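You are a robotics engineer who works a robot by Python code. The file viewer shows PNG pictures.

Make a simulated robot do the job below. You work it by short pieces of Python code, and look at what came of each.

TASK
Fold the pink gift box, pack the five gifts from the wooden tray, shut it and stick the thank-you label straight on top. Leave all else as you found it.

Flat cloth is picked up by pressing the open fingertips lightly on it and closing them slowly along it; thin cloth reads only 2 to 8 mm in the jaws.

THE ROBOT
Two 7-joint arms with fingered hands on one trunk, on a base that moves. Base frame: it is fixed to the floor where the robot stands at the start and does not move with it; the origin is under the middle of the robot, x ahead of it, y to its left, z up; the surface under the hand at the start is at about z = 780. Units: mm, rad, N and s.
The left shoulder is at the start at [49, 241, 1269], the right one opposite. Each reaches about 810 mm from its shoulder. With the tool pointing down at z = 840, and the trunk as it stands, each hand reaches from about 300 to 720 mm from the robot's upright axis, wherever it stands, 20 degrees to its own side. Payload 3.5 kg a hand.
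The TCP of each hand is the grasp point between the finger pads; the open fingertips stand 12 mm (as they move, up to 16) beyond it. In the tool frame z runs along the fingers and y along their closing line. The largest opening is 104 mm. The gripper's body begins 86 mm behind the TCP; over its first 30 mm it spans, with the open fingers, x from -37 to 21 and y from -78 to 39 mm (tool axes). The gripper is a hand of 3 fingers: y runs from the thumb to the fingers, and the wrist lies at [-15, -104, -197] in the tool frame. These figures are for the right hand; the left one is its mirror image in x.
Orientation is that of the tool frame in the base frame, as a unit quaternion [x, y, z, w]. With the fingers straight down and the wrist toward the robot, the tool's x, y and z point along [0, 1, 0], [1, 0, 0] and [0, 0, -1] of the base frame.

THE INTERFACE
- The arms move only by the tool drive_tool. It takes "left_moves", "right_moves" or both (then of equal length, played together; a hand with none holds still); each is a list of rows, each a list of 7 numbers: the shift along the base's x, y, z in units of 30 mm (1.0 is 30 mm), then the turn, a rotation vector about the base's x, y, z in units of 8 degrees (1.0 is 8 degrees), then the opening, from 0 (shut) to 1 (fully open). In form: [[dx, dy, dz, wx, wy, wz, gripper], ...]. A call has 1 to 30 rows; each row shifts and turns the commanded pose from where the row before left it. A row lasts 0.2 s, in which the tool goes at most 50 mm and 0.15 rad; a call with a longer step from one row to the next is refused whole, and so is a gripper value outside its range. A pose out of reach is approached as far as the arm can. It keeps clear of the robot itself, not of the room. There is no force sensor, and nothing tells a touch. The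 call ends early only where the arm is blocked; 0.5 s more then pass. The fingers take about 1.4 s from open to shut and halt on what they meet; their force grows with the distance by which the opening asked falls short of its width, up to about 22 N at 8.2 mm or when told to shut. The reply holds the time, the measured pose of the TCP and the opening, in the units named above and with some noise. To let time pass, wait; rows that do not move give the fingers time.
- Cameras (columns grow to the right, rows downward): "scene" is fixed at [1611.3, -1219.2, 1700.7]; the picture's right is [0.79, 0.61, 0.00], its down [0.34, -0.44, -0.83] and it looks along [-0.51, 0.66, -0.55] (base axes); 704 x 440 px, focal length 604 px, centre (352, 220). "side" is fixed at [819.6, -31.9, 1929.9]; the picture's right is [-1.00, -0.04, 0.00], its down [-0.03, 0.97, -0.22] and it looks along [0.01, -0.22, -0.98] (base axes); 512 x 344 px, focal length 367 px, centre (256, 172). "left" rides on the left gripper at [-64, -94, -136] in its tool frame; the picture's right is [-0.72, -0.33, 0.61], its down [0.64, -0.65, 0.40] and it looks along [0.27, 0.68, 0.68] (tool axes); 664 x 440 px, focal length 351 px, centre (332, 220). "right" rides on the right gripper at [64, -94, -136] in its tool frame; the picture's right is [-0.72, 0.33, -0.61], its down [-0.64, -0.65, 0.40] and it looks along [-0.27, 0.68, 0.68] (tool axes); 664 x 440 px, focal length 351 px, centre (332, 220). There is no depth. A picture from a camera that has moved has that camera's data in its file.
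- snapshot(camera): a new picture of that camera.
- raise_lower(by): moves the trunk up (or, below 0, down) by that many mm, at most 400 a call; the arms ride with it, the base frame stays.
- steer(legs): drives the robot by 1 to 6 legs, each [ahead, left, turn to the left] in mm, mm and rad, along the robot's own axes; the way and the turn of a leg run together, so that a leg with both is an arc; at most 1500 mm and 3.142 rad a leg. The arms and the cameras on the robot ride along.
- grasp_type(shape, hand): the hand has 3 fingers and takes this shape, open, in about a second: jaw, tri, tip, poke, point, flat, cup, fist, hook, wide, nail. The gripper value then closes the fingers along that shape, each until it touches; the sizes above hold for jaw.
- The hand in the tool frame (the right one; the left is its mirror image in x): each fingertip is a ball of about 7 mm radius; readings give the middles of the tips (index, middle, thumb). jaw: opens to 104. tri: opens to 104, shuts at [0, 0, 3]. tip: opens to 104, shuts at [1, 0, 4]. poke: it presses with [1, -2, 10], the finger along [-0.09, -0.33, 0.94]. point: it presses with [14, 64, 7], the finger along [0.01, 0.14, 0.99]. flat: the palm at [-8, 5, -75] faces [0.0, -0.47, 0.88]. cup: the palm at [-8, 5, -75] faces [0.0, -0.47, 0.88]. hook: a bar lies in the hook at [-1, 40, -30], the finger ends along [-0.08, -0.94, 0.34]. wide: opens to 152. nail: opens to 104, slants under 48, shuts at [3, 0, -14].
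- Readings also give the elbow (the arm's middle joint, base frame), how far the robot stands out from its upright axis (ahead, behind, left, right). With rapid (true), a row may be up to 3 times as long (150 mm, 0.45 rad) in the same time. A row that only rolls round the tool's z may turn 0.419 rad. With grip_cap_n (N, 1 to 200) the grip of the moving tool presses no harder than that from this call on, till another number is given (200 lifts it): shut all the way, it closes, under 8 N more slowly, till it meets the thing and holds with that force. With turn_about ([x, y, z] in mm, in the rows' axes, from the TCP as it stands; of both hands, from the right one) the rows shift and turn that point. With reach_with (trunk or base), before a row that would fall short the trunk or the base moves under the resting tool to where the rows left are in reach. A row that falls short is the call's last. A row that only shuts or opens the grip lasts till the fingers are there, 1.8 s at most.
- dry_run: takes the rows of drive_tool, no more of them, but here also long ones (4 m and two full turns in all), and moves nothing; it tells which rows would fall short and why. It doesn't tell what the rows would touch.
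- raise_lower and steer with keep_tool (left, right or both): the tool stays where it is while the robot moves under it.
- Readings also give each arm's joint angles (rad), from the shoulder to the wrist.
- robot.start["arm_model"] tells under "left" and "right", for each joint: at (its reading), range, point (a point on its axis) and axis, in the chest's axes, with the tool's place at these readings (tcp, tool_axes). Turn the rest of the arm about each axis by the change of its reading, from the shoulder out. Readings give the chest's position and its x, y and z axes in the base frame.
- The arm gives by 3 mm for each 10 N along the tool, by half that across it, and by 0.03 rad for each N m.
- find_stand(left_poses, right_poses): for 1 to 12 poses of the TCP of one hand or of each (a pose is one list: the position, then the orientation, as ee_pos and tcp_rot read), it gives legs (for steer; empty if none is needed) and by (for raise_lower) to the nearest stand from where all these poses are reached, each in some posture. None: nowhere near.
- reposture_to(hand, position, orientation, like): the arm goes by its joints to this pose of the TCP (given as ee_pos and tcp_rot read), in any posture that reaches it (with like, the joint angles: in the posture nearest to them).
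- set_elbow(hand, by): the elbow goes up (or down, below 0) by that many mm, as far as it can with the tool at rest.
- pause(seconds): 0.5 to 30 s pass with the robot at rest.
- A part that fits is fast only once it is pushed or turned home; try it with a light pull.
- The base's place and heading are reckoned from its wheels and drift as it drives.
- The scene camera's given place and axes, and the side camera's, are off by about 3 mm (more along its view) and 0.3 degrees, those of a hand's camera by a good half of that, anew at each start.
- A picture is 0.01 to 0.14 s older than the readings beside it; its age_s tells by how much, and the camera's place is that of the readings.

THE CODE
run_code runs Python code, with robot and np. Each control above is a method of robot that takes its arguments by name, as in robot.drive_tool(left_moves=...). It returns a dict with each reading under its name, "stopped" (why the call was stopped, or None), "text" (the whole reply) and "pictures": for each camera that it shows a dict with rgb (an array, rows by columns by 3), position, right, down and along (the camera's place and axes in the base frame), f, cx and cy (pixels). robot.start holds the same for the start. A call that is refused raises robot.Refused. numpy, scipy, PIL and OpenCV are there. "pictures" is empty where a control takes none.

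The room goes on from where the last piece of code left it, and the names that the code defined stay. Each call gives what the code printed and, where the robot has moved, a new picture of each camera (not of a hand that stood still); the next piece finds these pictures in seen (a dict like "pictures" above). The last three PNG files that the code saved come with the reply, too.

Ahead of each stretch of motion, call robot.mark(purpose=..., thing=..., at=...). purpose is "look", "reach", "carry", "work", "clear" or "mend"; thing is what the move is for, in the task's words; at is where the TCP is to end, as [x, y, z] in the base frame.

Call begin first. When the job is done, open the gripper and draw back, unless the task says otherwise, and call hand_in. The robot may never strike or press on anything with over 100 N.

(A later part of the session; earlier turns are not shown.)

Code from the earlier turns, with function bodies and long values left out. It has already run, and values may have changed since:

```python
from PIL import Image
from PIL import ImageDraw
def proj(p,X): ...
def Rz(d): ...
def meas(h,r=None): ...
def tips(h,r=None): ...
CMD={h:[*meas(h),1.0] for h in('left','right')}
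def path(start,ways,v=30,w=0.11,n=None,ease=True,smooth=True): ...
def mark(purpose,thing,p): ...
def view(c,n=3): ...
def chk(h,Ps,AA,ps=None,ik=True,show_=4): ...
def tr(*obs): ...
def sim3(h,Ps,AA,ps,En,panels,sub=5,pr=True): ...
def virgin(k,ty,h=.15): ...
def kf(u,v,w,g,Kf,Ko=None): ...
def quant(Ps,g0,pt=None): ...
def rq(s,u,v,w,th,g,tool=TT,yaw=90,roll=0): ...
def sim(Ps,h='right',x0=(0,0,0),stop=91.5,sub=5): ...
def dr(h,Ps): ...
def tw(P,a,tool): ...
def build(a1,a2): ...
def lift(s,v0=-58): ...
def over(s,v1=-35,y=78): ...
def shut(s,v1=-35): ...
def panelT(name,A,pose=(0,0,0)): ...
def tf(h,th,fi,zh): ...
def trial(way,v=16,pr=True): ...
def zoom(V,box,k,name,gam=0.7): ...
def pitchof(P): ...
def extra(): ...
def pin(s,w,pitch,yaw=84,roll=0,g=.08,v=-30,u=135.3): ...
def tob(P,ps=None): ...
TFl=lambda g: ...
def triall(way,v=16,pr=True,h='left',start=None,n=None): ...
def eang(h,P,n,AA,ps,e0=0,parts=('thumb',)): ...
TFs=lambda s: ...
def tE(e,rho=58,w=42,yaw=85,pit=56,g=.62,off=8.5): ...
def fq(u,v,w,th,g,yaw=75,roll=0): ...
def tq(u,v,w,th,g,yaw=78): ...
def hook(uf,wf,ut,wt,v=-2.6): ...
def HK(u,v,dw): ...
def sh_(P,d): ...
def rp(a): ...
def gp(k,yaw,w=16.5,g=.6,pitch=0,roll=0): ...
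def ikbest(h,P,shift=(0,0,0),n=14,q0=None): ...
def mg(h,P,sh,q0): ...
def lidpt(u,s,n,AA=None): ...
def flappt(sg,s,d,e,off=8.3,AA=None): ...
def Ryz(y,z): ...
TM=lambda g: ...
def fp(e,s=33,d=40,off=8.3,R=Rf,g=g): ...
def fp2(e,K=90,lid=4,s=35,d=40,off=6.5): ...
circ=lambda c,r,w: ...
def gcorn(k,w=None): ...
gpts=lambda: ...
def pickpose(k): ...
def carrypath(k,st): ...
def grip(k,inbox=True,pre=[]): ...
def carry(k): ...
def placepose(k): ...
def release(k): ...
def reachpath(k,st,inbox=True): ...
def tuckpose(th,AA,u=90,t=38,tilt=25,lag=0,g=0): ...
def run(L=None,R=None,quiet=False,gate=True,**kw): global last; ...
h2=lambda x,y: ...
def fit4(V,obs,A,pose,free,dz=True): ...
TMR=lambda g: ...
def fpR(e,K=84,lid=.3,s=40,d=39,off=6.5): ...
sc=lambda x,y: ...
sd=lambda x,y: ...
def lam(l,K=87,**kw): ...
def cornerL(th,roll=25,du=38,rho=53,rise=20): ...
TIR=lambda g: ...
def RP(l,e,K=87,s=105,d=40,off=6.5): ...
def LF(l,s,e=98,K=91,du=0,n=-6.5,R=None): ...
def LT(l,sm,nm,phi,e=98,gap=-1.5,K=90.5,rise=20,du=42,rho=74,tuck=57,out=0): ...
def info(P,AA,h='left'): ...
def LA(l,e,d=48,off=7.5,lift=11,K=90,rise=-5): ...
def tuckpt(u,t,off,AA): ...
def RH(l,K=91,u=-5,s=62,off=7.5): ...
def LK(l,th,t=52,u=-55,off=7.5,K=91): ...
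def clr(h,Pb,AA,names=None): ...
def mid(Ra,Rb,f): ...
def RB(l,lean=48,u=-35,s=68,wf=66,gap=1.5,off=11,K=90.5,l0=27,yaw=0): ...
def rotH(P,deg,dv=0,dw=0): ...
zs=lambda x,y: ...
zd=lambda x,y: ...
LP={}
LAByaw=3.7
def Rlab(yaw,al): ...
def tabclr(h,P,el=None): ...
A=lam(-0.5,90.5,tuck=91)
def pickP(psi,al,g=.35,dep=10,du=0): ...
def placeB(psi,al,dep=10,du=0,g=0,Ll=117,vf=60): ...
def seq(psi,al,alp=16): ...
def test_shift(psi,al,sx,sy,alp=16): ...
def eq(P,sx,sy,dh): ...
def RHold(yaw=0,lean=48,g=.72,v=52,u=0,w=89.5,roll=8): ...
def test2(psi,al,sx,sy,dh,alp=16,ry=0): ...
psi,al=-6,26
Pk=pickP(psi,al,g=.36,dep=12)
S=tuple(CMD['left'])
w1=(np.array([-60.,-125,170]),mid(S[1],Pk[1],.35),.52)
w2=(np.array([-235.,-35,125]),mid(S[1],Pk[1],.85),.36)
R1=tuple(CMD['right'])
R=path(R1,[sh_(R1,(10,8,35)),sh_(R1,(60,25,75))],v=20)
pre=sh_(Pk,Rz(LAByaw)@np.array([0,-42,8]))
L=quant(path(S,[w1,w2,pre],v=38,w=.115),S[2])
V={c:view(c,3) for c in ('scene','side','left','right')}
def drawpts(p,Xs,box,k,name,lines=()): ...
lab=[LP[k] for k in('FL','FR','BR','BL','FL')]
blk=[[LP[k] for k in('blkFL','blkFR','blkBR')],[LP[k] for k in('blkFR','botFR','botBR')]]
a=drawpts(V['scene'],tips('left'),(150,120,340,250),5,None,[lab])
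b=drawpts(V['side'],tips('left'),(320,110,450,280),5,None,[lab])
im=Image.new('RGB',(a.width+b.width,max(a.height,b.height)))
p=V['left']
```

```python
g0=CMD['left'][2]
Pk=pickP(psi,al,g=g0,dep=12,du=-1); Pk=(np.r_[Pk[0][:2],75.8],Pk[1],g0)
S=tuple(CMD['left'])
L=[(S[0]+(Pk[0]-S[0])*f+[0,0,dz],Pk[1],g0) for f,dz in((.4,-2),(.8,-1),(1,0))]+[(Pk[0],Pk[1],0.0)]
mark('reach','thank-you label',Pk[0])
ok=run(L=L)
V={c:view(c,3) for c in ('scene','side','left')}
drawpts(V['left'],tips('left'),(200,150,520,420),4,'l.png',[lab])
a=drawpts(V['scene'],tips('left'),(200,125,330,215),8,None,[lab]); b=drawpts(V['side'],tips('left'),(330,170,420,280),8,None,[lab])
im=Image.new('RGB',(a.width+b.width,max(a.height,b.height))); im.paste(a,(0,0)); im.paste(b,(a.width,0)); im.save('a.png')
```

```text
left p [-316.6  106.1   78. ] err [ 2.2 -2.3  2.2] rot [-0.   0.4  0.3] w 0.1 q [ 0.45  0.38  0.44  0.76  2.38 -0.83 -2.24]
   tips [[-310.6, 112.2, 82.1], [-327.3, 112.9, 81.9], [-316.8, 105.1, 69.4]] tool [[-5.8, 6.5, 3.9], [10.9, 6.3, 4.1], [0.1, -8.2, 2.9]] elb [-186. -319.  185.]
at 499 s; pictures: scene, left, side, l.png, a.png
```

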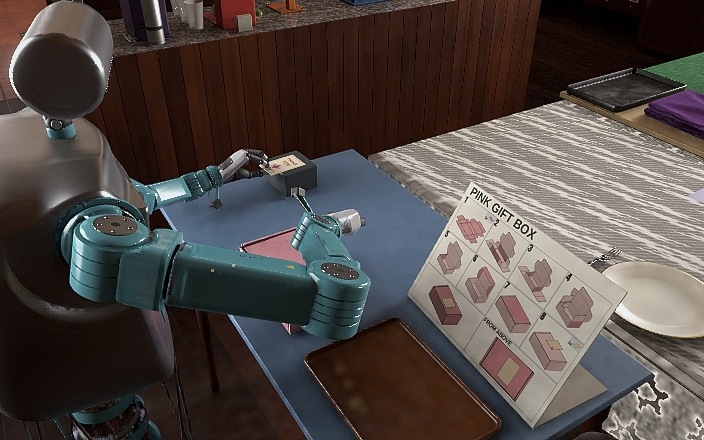

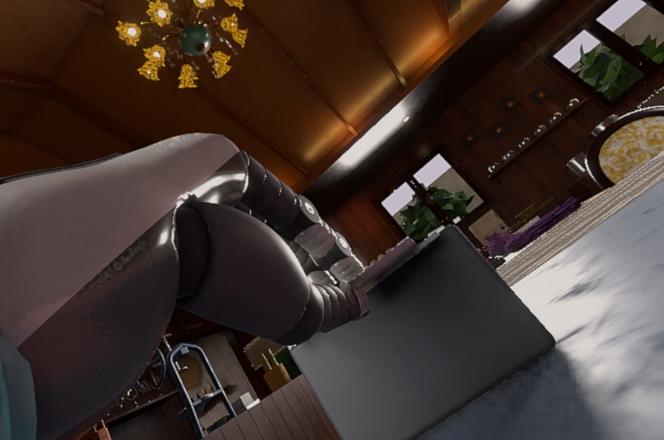

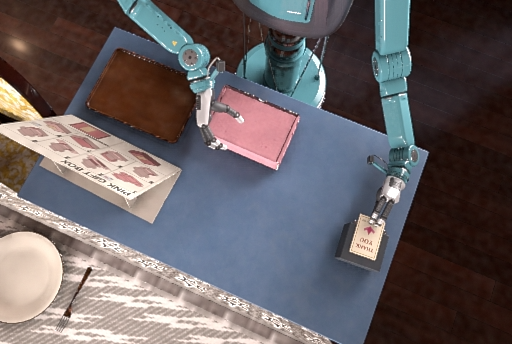

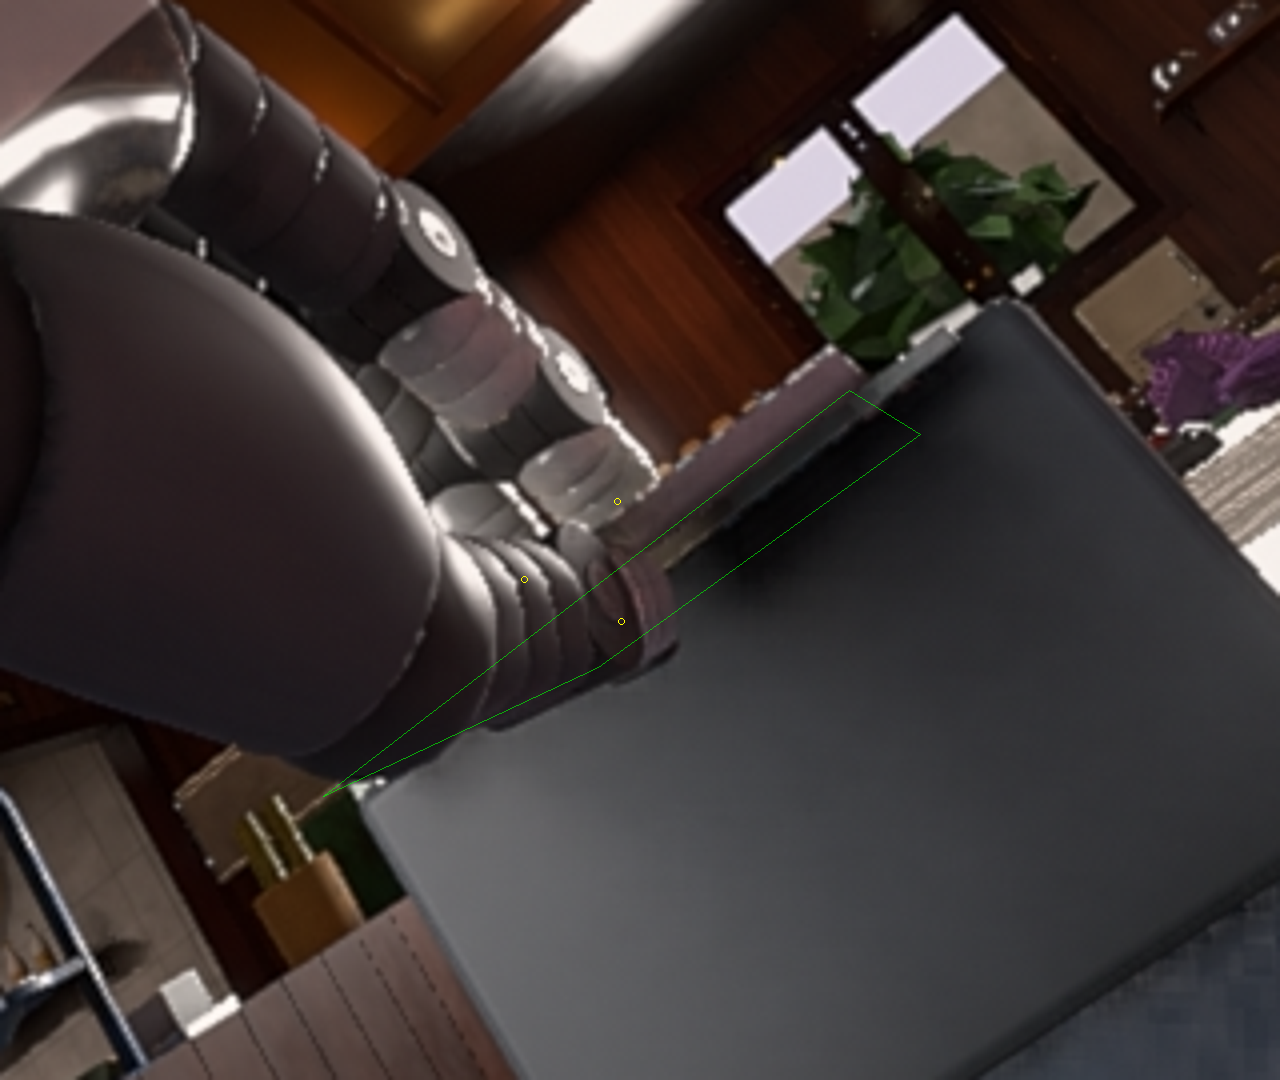

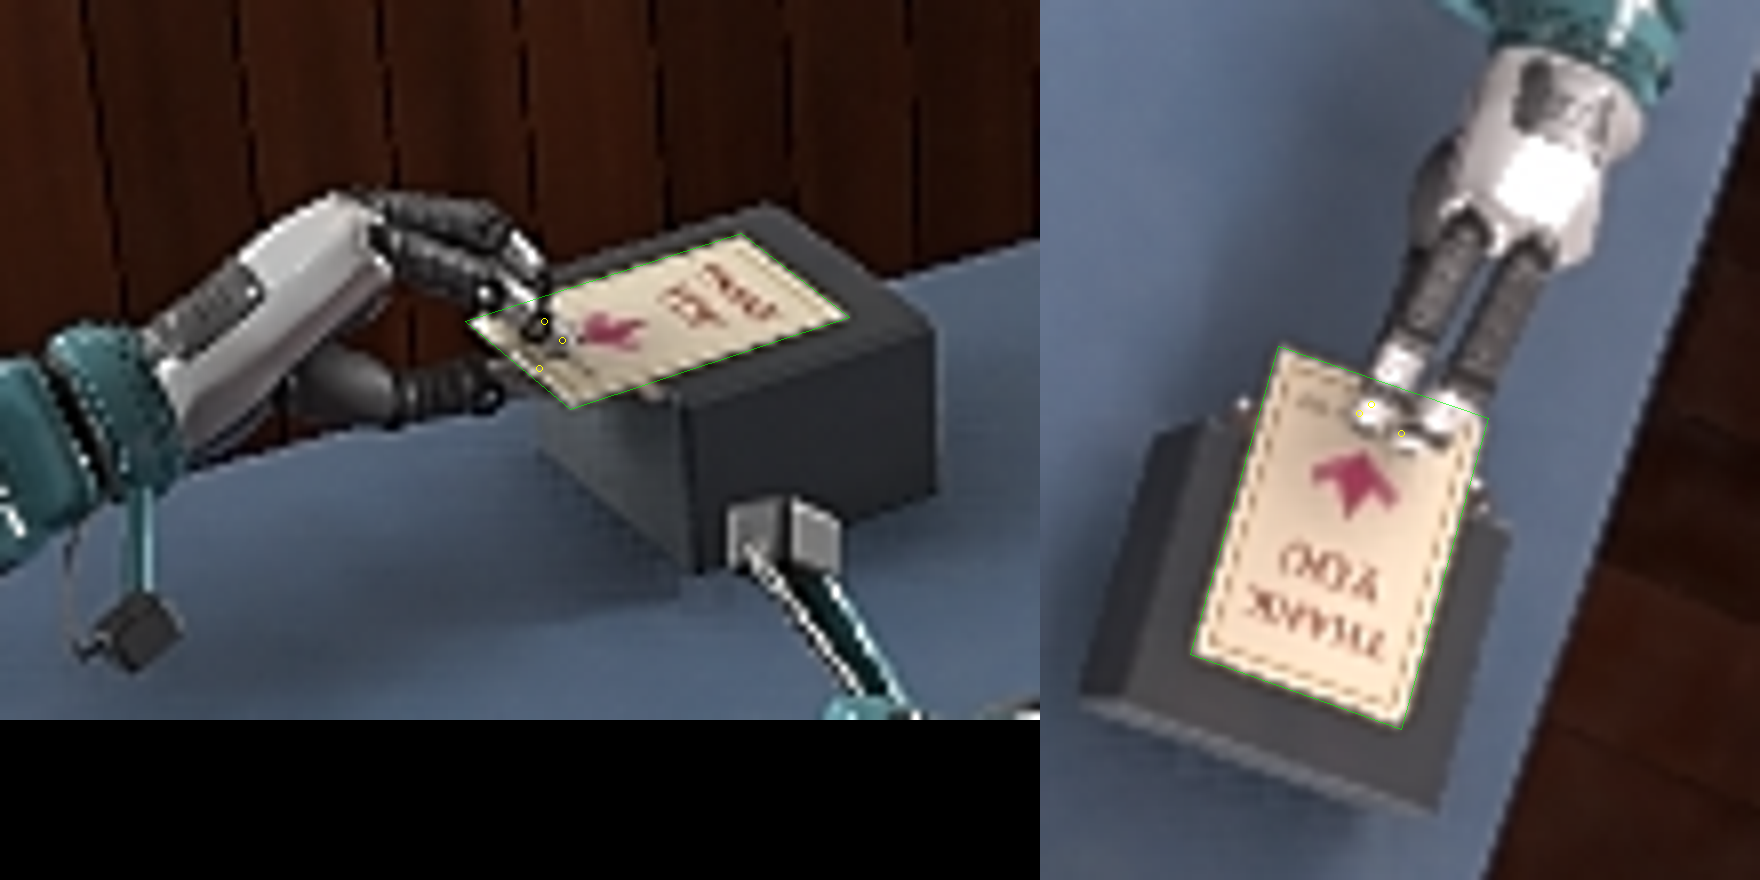

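```python
S=tuple(CMD['left'])
L=[sh_(S,(0,dv,dw)) for dv,dw in((0,5),(0.5,12),(1.5,20),(3,29))]
mark('work','thank-you label',L[-1][0])
ok=run(L=L)
V={c:view(c,3) for c in ('scene','side','left')}
def labshow(V,lab):
    drawpts(V['left'],tips('left'),(200,150,520,420),4,'l.png',[lab])
    a=drawpts(V['scene'],tips('left'),(200,115,330,215),8,None,[lab]); b=drawpts(V['side'],tips('left'),(330,170,420,280),8,None,[lab])
    im=Image.new('RGB',(a.width+b.width,max(a.height,b.height))); im.paste(a,(0,0)); im.paste(b,(a.width,0)); im.save('a.png')
labshow(V,lab)
```

```text
left p [-315.3  109.9  104.6] err [ 3.4 -1.4 -0.2] rot [-0.1  0.2  0.3] w 0.1 q [ 0.39  0.41  0.38  0.94  2.4  -0.71 -2.15]
   tips [[-313.4, 114.6, 109.1], [-327.4, 114.8, 105.0], [-314.0, 109.6, 99.5]] tool [[-1.8, 6.1, 2.3], [12.2, 2.3, 3.9], [-1.4, -4.7, 2.0]] elb [-191. -334.  184.]
at 501 s; pictures: scene, left, side, l.png, a.png
```

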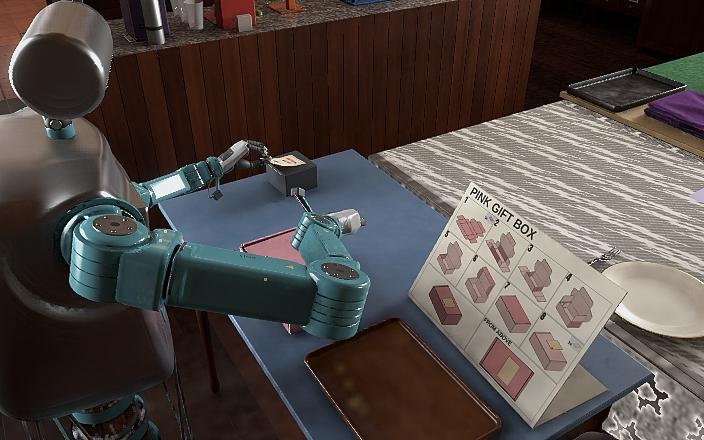

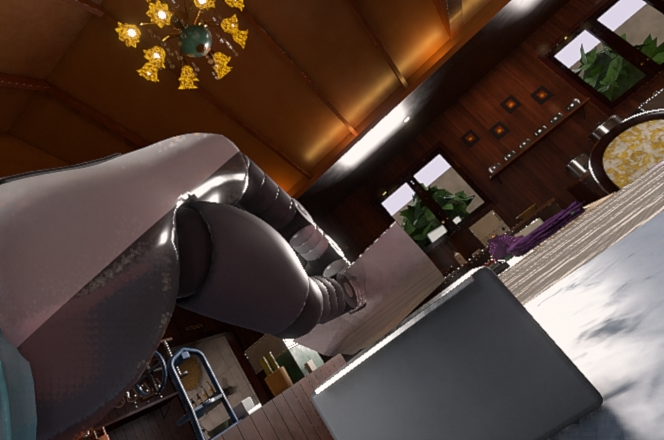

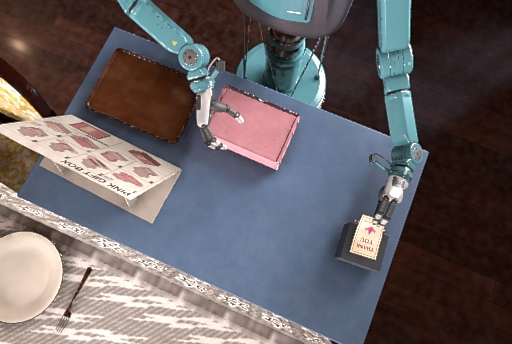

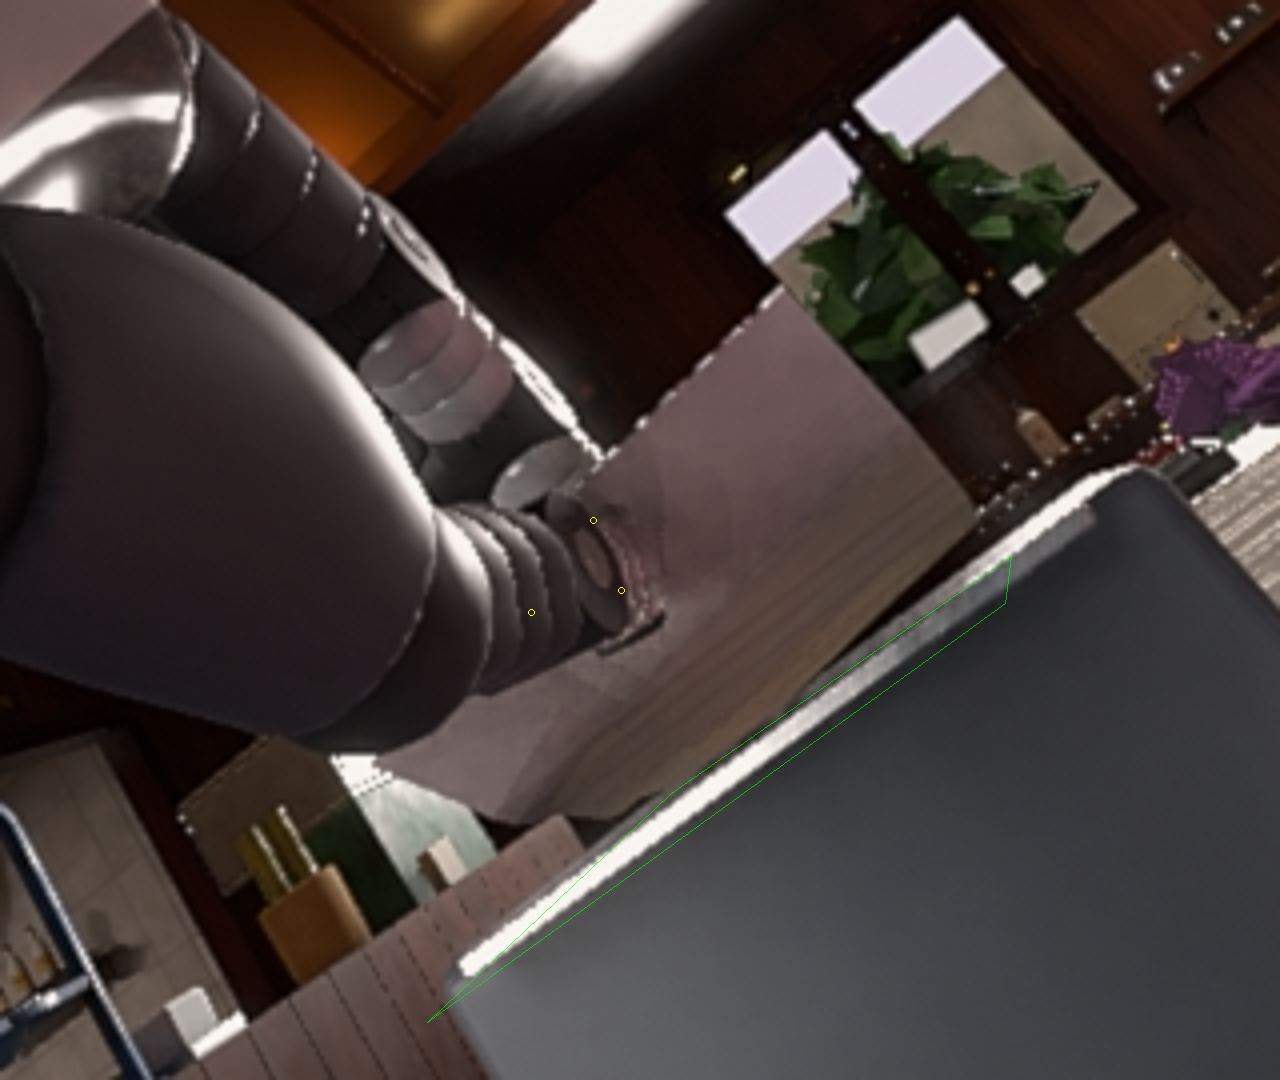

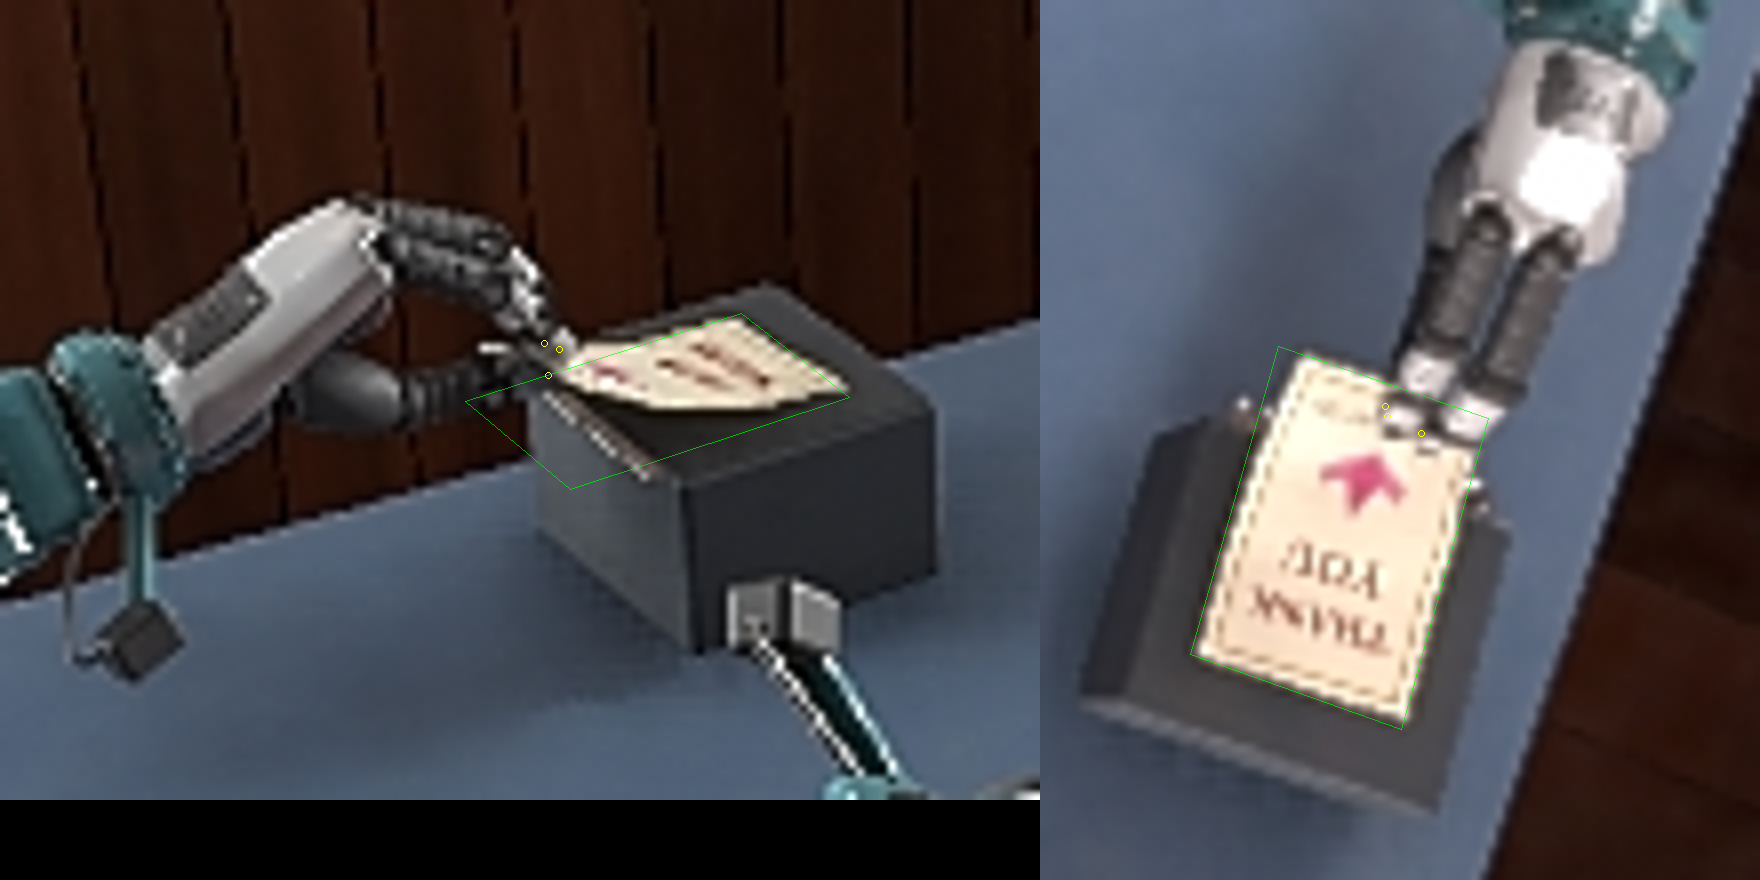

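```python
S=tuple(CMD['left'])
L=[sh_(S,Rz(LAByaw)@np.array((0,dv,dw))) for dv,dw in((4,9),(9,18),(15,27),(22,36))]
mark('work','thank-you label',L[-1][0])
ok=run(L=L)
V={c:view(c,3) for c in ('scene','side','left')}
labshow(V,lab)
```

```text
left p [-319.3  131.7  142.8] err [ 1.  -1.6  2. ] rot [-0.1  0.3  0.2] w 0.1 q [ 0.43  0.44  0.33  1.    2.35 -0.62 -2.05]
   tips [[-312.0, 136.7, 146.3], [-329.8, 135.3, 143.6], [-317.4, 131.6, 139.0]] tool [[-7.1, 5.5, 3.1], [10.7, 2.1, 2.5], [-1.9, -3.4, 1.6]] elb [-203. -326.  190.]
at 502 s; pictures: scene, left, side, l.png, a.png
```

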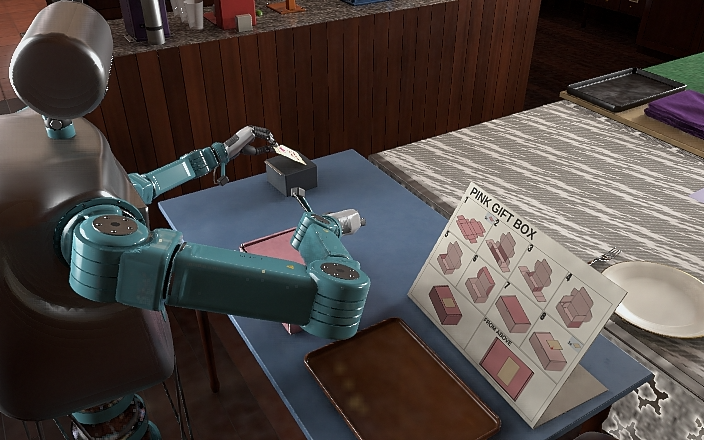

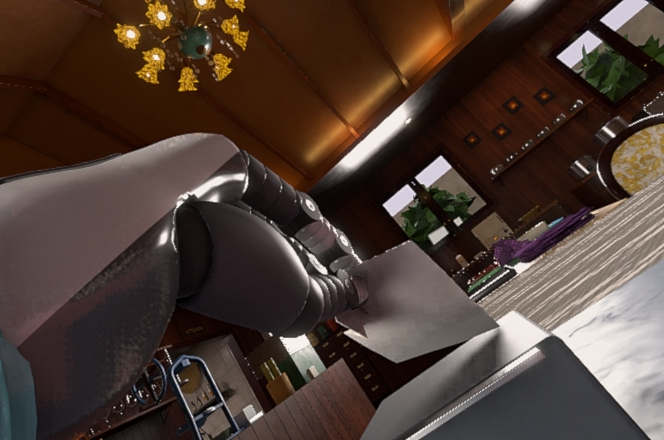

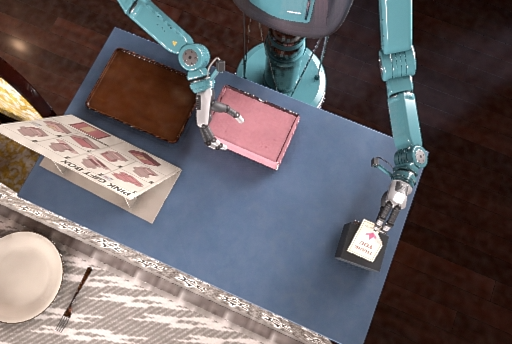

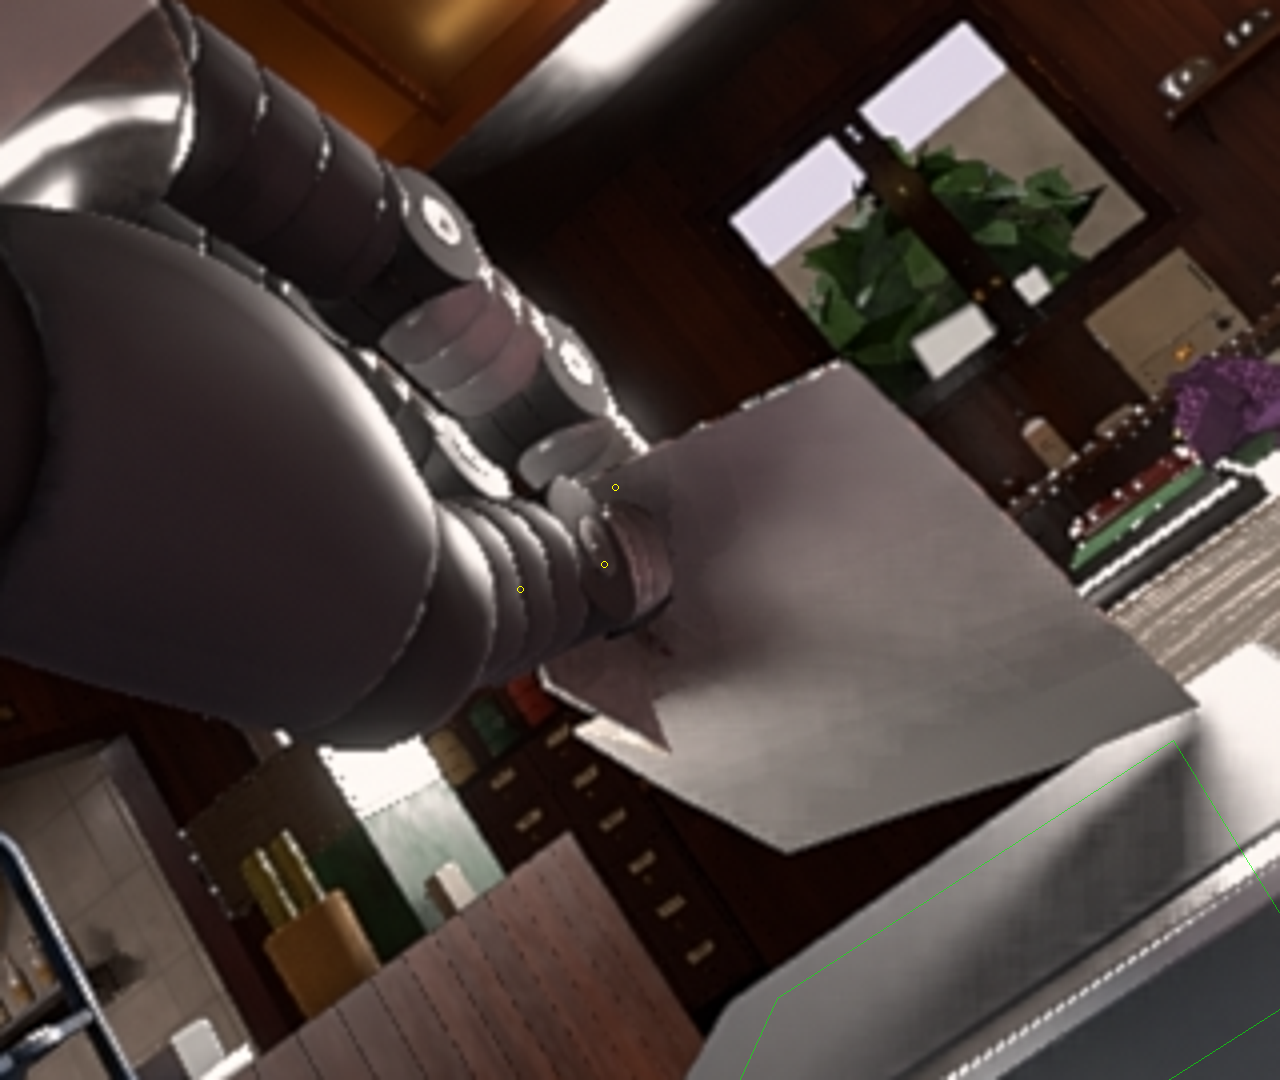

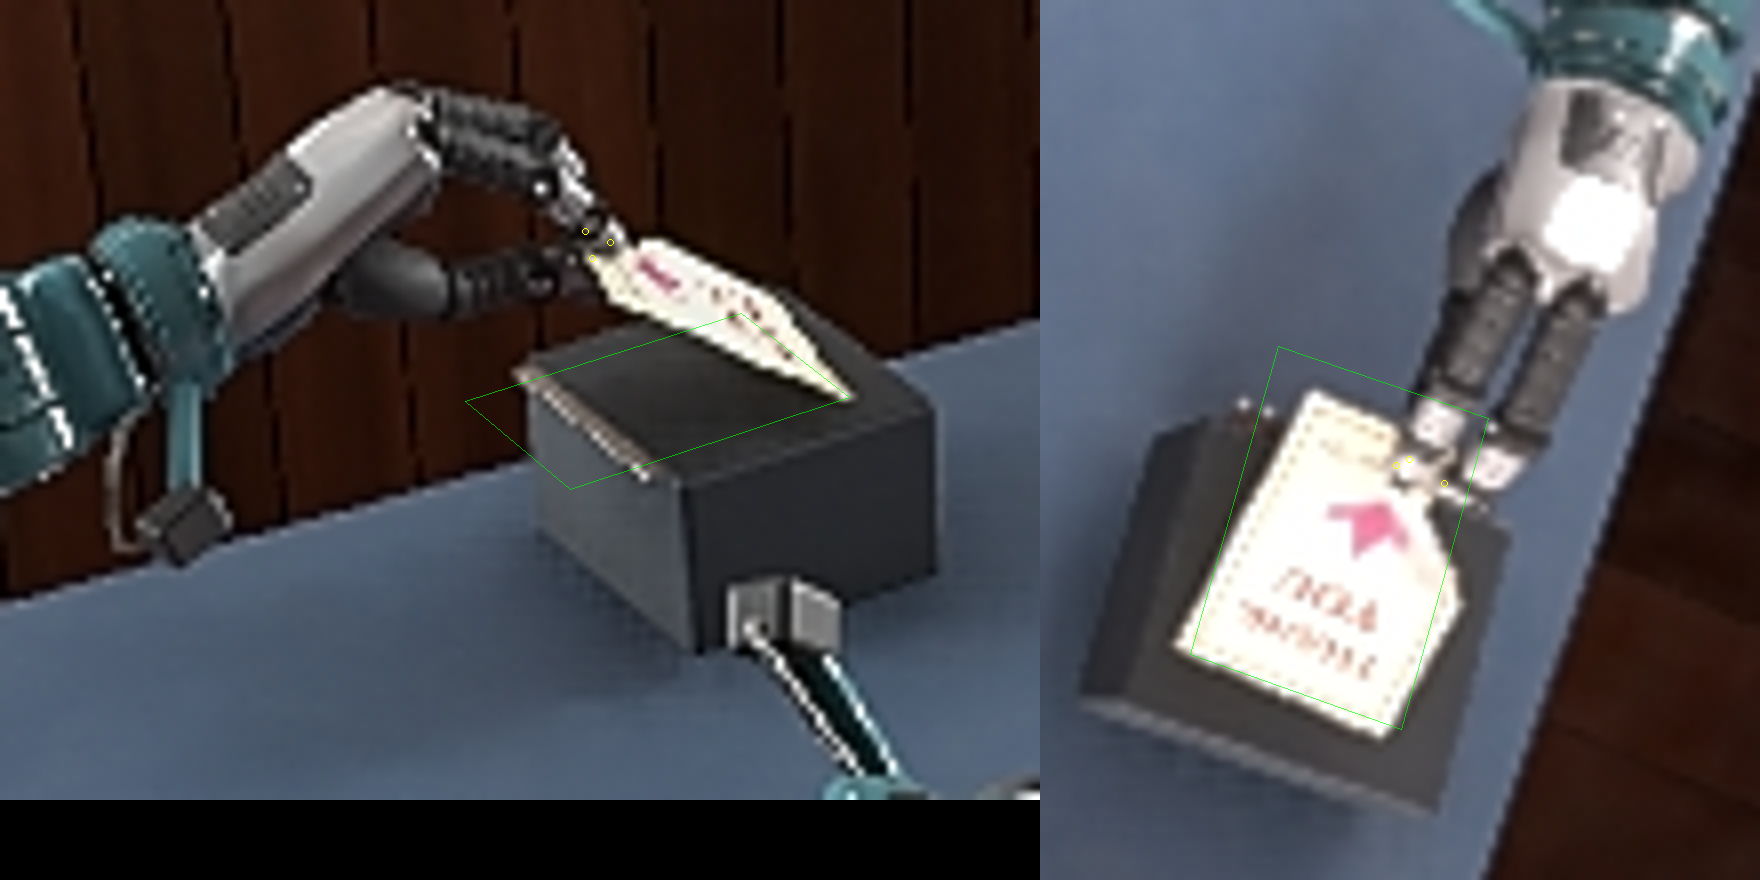

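```python
V={c:view(c,3) for c in ('scene','side','left','right')}
zoom(V['left'],(300,225,510,375),6,'z1.png',gam=.6)
zoom(V['scene'],(245,120,320,175),16,'z2.png',gam=1.3)
zoom(V['side'],(345,205,400,270),16,'z3.png',gam=1.6)
r=robot.snapshot(camera='left'); print(r['text'][:700])
```

```text
taken
at 502 s; pictures: z1.png, z2.png, z3.png
```

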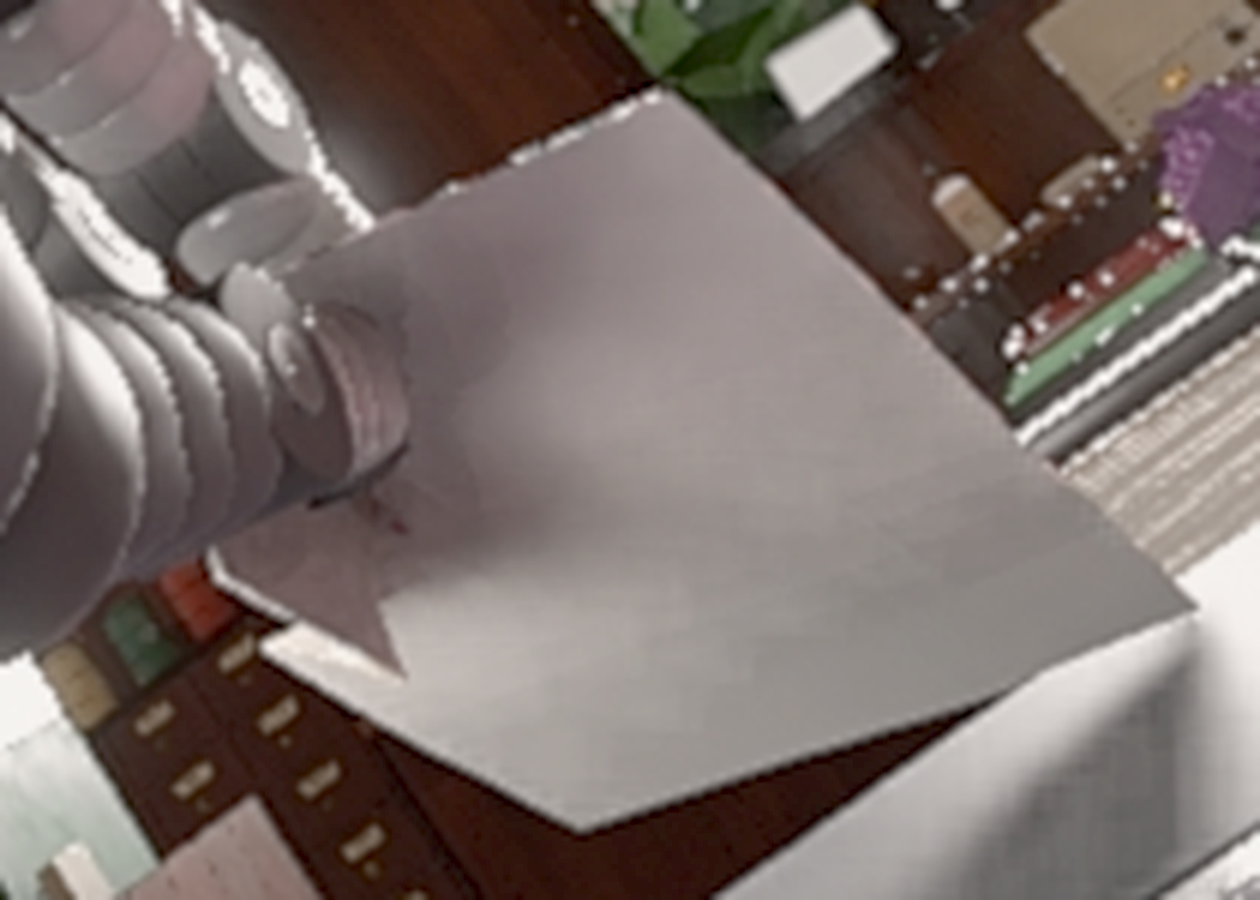

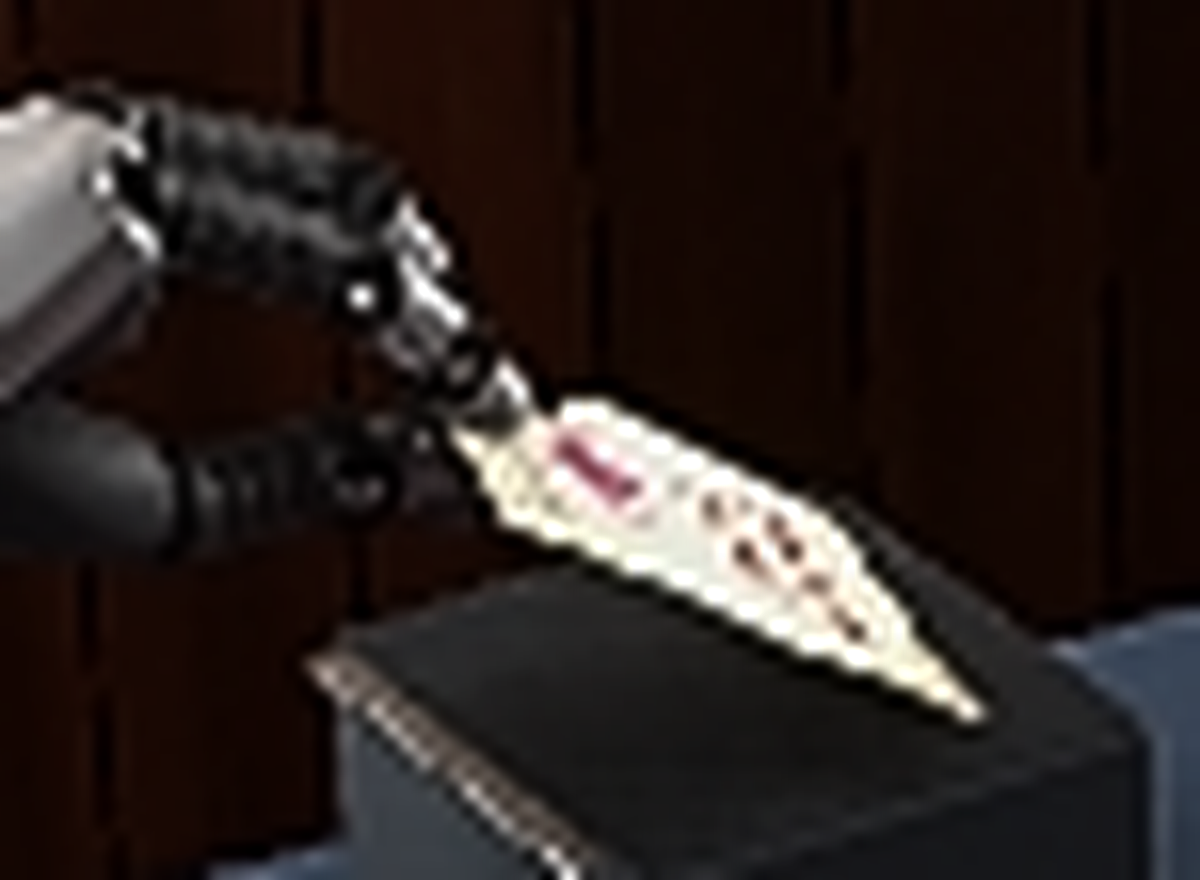

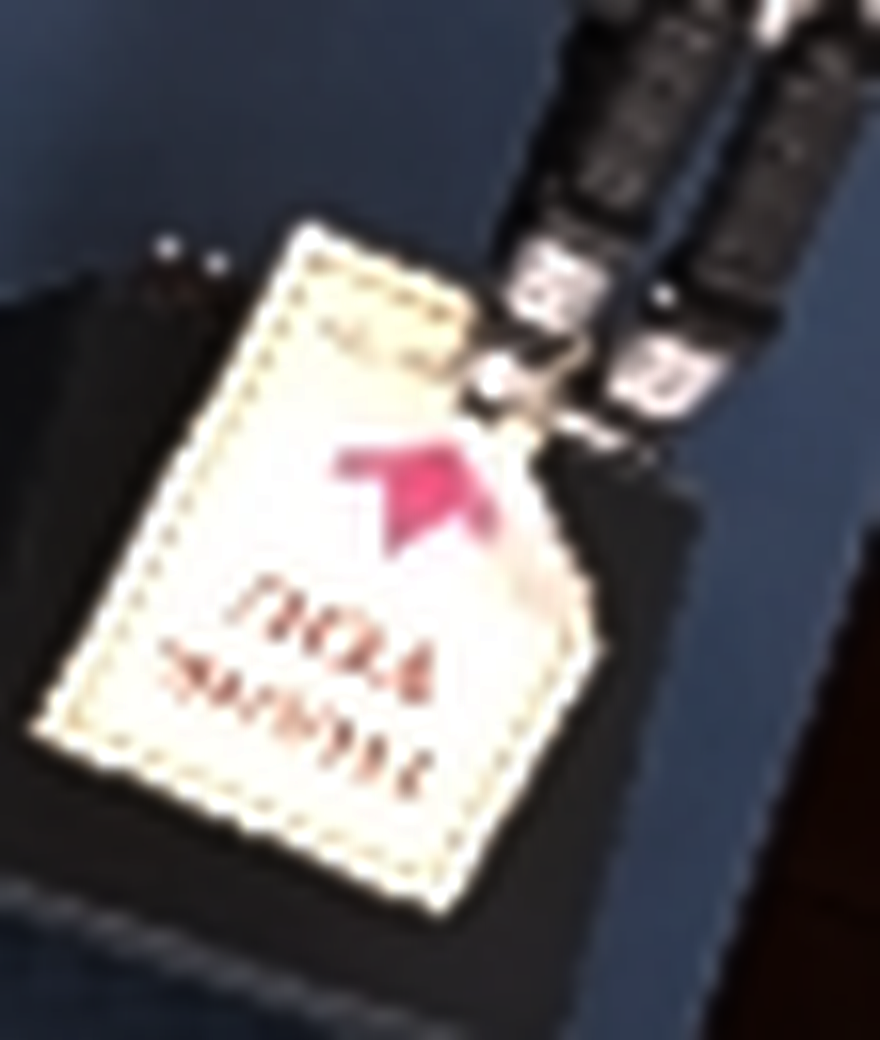

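```python
zl=lambda x,y:(300+x/6,225+y/6); zs=lambda x,y:(245+x/16,120+y/16); zd=lambda x,y:(345+x/16,205+y/16)
O={'FR':((665,88),(500,520),(305,218)),'BR':((1198,603),(990,722),(25,728)),'BL':((582,833),(830,505),(440,920)),'kink':((260,645),(565,402),(610,645))}
HP={}
for k,(a,b,c) in O.items():
    X,e=tr((V['left'],zl(*a)),(V['scene'],zs(*b)),(V['side'],zd(*c))); X2,e2=tr((V['scene'],zs(*b)),(V['side'],zd(*c))); HP[k]=X; print(k,X.round(1),e,X2.round(1),e2)
pm,Rm=meas('left')
print({k:((X-pm)@Rm).round(1) for k,X in HP.items()})
print(np.linalg.norm(HP['BR']-HP['BL']),np.linalg.norm(HP['BR']-HP['FR']),np.linalg.norm(HP['BL']-HP['kink']))
e=HP['BR']-HP['BL']; print('far edge yaw',np.degrees(np.arctan2(e[1],e[0])),'roll',np.degrees(np.arcsin(e[2]/np.linalg.norm(e))))
for a,b in(('BR','FR'),('BL','kink')):
    d=HP[a]-HP[b]; print(a,'yaw',np.degrees(np.arctan2(-d[0],d[1])).round(1),'pitch',np.degrees(np.arcsin(d[2]/np.linalg.norm(d))).round(1))
```

```text
FR [-278.   121.8  139. ] [0.2, 3.4, 0.8] [-278.7  121.7  141.6] [1.3, 0.8]
BR [-278.8  214.9   76.4] [0.0, 0.6, 0.7] [-278.4  214.8   75.8] [0.5, 0.3]
BL [-350.4  219.    91.9] [0.1, 3.7, 2.5] [-354.   219.1   86.5] [1.4, 0.9]
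kink [-348.9  167.8  127.8] [0.3, 4.6, 4.8] [-355.6  167.3  120.7] [1.2, 0.8]
{'FR': array([-41.7,  -6.9,  -5.9]), 'BR': array([-37.7, -22.2, 105.1]), 'BL': array([34.1, -7.9, 99.8]), 'kink': array([30.9,  1.8, 38.1])}
73.43426408044324 112.17485078711435 62.47706633200864
far edge yaw -3.279898301281886 roll -12.211031679464204
BR yaw 0.5 pitch -33.9
BL yaw 1.7 pitch -35.0
at 502 s; pictures: none, as the robot has not moved
```

```python
S=tuple(CMD['left'])
L=[sh_(S,np.array(d)) for d in((0,3,8),(0,5,18),(2,3,29),(6,-4,40))]
mark('carry','thank-you label',L[-1][0])
ok=run(L=L)
V={c:view(c,3) for c in ('scene','side','left')}
zoom(V['left'],(300,225,510,375),6,'z1.png',gam=.6)
zoom(V['scene'],(245,110,320,165),16,'z2.png',gam=1.3)
zoom(V['side'],(345,205,400,270),16,'z3.png',gam=1.6)
```

```text
left p [-313.2  127.9  180. ] err [ 1.  -1.4 -0.8] rot [-0.1  0.2  0.3] w 0.1 q [ 0.36  0.5   0.28  1.21  2.31 -0.47 -1.88]
   tips [[-306.1, 132.5, 182.8], [-323.8, 131.4, 180.8], [-313.2, 128.7, 177.5]] tool [[-6.9, 4.7, 3.1], [10.7, 2.1, 2.5], [0.0, -1.9, 1.8]] elb [-215. -347.  192.]
at 503 s; pictures: scene, left, side, z1.png, z2.png, z3.png
```

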